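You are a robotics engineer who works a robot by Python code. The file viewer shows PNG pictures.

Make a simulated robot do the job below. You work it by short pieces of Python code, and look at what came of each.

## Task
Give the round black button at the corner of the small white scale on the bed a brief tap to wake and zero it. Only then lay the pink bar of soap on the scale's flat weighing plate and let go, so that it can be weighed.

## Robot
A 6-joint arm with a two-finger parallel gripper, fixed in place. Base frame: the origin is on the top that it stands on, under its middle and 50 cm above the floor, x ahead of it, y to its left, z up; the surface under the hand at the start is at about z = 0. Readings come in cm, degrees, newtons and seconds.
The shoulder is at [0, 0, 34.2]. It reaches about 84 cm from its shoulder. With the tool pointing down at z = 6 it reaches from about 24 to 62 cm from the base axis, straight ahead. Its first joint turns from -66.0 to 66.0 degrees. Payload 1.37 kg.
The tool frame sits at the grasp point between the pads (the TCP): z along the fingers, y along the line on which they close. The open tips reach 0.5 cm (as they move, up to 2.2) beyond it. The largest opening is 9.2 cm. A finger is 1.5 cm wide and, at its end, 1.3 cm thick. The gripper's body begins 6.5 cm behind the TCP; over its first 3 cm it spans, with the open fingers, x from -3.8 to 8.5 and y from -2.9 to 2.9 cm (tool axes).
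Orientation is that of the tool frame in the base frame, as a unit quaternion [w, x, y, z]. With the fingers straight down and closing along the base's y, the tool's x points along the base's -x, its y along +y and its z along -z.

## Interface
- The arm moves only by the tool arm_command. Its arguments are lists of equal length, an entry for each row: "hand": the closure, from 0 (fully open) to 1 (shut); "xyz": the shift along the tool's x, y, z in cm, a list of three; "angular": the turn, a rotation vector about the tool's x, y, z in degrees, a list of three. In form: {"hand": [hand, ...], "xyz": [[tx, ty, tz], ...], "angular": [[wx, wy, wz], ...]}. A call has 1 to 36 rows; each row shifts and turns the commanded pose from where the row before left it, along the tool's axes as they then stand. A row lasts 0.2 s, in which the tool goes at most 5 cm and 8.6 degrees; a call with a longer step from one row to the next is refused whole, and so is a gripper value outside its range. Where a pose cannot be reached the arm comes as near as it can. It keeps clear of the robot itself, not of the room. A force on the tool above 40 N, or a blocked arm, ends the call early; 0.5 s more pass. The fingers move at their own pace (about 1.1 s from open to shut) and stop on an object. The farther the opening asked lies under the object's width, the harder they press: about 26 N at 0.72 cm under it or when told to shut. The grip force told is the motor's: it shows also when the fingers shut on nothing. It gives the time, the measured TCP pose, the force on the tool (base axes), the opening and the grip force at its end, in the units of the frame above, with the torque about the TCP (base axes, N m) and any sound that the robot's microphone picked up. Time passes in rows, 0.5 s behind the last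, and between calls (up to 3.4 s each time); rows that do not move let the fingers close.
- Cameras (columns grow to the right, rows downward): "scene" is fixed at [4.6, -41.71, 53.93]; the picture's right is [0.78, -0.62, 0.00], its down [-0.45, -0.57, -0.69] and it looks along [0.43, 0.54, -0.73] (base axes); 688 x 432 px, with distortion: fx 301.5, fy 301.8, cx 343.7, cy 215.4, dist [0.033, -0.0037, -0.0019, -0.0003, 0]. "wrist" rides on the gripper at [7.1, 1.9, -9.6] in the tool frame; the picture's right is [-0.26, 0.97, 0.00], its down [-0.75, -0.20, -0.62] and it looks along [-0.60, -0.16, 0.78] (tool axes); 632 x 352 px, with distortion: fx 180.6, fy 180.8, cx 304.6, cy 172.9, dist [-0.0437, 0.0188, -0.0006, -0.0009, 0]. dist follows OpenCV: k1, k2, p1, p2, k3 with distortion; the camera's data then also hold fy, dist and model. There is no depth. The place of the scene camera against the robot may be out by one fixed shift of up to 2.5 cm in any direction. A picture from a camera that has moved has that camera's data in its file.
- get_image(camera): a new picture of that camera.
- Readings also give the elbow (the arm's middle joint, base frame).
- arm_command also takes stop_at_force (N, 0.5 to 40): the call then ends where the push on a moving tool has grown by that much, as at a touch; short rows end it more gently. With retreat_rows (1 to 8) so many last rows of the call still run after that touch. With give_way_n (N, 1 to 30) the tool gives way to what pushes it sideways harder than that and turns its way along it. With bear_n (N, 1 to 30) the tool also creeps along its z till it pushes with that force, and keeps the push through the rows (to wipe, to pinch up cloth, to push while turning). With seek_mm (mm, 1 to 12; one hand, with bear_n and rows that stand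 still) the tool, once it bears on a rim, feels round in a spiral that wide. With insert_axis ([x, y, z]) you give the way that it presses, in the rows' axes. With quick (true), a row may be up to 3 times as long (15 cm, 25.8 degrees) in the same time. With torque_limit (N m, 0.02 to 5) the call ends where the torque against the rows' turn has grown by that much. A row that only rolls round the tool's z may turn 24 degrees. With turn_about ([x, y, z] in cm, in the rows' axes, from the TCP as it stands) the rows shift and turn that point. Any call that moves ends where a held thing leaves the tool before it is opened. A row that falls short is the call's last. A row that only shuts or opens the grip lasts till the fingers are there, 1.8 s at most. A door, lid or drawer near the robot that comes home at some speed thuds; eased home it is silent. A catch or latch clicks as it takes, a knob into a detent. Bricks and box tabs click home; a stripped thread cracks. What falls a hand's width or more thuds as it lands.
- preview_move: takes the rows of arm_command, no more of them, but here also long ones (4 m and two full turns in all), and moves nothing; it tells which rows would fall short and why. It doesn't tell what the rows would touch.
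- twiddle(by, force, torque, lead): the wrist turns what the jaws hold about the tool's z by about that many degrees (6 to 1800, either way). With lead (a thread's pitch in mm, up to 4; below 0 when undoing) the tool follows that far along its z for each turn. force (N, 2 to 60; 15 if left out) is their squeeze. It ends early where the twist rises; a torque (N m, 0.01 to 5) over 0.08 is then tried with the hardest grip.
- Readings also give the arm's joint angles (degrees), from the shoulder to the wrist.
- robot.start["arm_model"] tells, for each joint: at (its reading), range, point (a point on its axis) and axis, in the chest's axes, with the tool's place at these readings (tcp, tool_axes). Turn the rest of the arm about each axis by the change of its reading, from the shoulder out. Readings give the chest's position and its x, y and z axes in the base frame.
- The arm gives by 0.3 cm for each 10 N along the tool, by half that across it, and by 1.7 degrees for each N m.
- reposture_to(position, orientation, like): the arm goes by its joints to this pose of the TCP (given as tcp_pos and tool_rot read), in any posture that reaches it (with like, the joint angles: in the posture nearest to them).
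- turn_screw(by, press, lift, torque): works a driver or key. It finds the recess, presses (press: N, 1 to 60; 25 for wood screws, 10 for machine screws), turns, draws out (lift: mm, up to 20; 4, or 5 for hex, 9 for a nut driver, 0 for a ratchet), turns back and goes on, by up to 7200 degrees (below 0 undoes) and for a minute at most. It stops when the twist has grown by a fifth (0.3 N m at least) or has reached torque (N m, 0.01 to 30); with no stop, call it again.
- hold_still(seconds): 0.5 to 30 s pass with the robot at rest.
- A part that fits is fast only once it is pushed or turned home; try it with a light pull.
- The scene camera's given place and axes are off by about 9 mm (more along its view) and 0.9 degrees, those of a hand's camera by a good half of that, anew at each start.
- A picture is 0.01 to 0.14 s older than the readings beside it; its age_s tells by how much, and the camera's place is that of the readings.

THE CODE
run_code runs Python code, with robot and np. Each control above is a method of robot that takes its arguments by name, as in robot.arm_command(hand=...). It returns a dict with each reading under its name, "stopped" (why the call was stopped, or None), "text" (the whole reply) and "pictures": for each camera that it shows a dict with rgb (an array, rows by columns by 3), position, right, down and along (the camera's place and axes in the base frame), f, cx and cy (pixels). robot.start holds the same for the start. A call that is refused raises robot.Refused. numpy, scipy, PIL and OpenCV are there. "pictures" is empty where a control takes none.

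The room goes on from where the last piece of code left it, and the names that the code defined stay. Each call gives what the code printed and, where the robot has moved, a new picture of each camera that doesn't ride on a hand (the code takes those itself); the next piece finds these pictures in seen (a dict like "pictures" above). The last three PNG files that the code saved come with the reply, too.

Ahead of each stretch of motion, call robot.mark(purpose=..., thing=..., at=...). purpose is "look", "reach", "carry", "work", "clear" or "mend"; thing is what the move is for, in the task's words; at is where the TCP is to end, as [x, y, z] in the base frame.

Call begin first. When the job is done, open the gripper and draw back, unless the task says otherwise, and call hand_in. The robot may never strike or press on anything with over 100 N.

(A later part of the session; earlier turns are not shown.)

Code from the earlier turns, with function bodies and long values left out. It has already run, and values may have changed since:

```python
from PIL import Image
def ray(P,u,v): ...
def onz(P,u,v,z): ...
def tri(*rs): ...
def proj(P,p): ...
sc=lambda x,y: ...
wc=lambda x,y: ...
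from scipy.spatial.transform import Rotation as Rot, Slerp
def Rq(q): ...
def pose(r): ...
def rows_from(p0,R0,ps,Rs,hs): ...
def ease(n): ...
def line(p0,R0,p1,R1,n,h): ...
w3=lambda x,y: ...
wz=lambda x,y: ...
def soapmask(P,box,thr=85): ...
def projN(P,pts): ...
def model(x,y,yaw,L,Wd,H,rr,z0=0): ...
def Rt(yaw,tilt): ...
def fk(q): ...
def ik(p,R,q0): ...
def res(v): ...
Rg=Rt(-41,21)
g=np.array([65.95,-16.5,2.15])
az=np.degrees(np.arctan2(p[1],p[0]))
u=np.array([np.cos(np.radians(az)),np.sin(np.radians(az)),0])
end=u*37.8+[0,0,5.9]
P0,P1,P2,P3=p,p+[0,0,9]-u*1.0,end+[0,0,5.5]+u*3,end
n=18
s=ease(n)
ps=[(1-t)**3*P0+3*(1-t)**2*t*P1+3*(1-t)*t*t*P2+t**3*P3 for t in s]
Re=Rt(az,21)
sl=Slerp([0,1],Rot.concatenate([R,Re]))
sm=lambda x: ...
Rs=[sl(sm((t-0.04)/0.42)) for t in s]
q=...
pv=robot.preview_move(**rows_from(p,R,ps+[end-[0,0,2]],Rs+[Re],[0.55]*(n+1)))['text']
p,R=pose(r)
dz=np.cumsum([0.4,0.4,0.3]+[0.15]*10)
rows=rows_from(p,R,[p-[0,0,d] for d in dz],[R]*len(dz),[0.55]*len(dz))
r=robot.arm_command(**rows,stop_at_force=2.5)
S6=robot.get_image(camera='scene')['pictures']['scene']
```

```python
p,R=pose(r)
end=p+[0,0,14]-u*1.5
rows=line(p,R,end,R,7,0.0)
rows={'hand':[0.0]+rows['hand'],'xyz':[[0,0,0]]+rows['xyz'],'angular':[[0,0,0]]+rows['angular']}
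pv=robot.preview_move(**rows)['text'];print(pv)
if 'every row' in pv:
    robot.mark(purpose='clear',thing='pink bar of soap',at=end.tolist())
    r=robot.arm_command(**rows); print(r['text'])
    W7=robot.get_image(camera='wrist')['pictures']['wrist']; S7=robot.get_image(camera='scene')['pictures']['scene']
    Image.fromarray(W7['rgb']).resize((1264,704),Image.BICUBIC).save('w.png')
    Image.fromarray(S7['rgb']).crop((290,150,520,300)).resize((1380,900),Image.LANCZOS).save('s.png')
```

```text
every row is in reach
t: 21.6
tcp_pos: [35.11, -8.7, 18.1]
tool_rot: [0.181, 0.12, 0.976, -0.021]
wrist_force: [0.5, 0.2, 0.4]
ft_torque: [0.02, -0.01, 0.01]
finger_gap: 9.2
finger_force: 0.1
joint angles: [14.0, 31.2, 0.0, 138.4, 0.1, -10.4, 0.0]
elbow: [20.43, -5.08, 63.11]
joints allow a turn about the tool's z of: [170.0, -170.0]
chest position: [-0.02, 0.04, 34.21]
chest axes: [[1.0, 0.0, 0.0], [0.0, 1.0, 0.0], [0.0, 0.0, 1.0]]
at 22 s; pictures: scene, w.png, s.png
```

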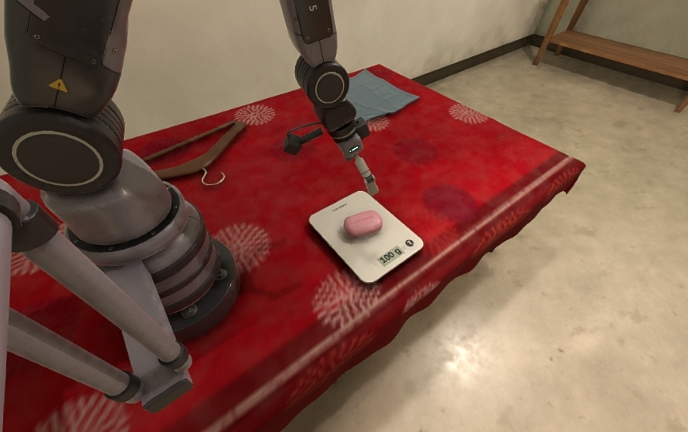

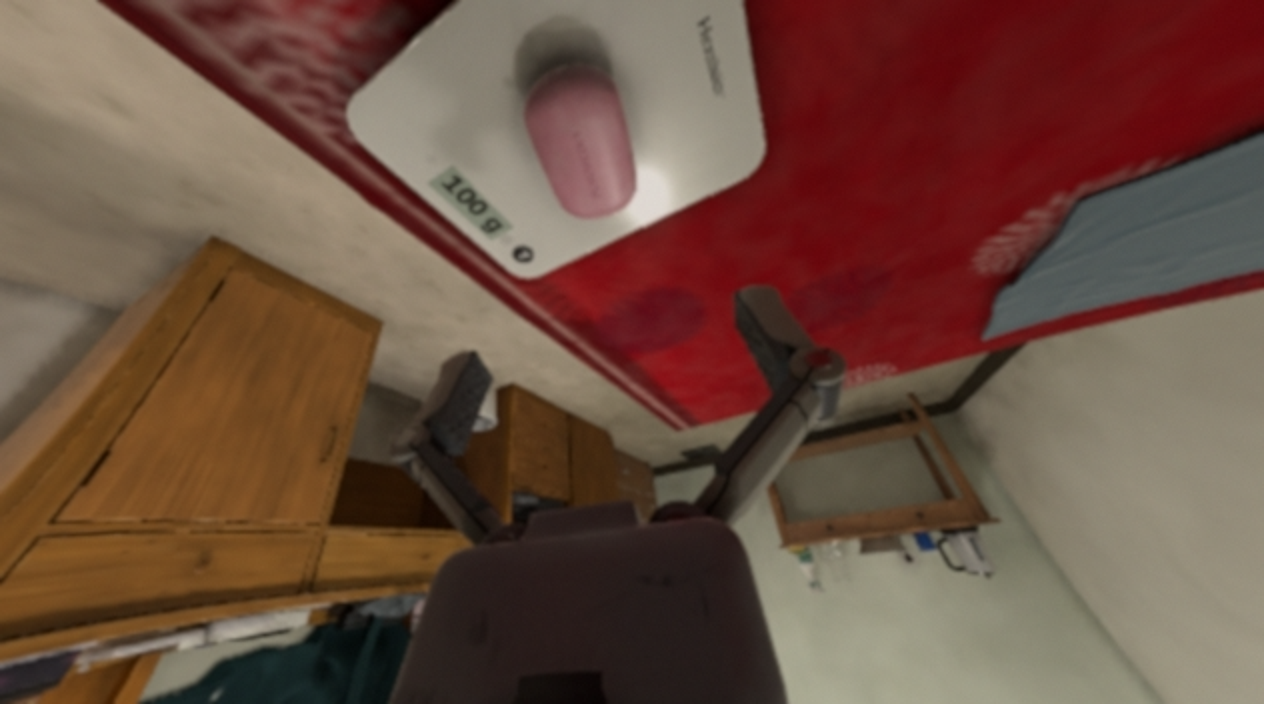

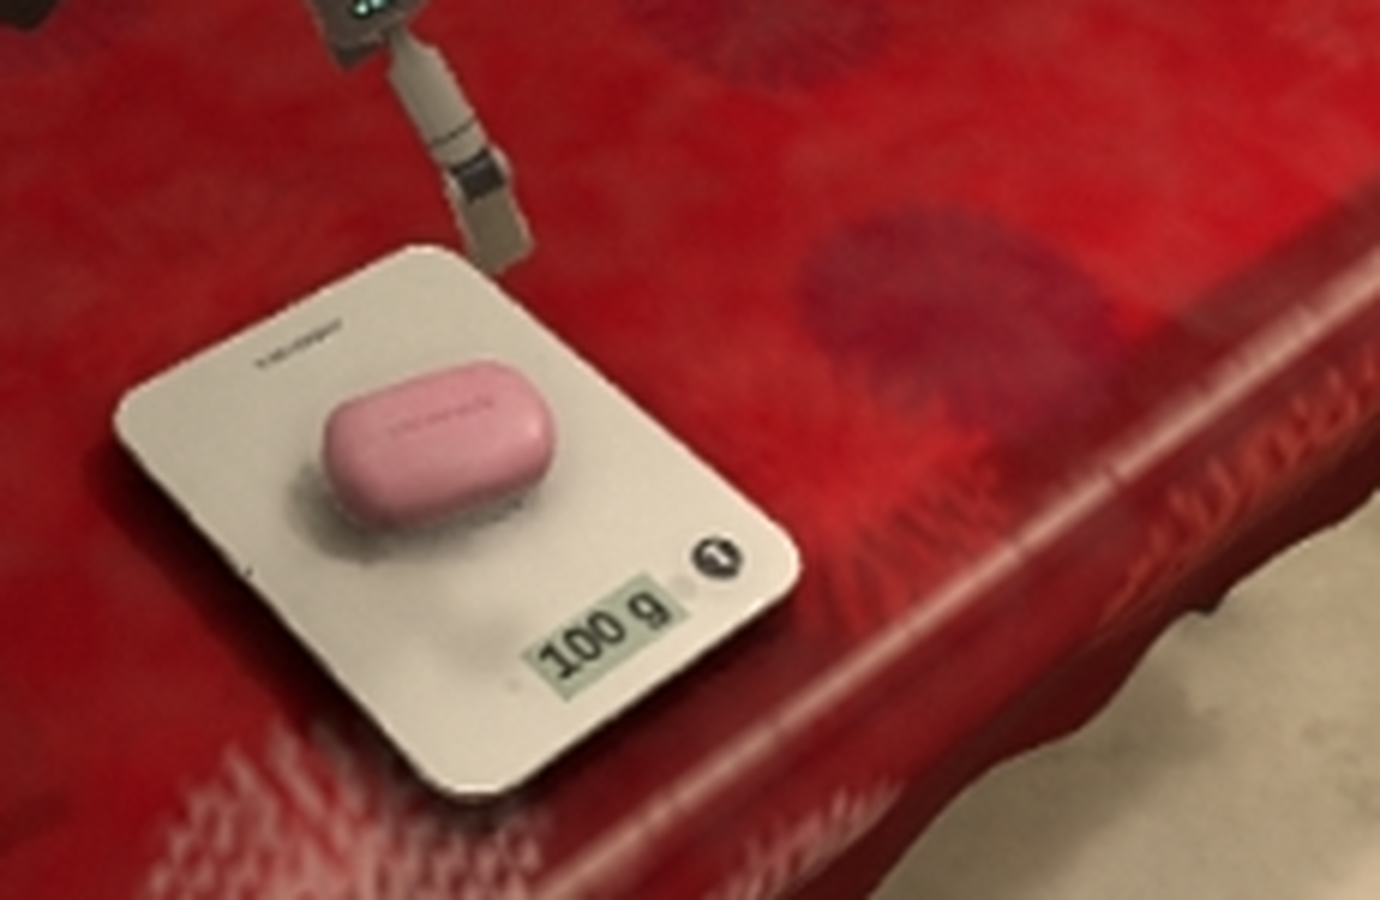

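Request:
hand_in()

```text
Handed in.
```

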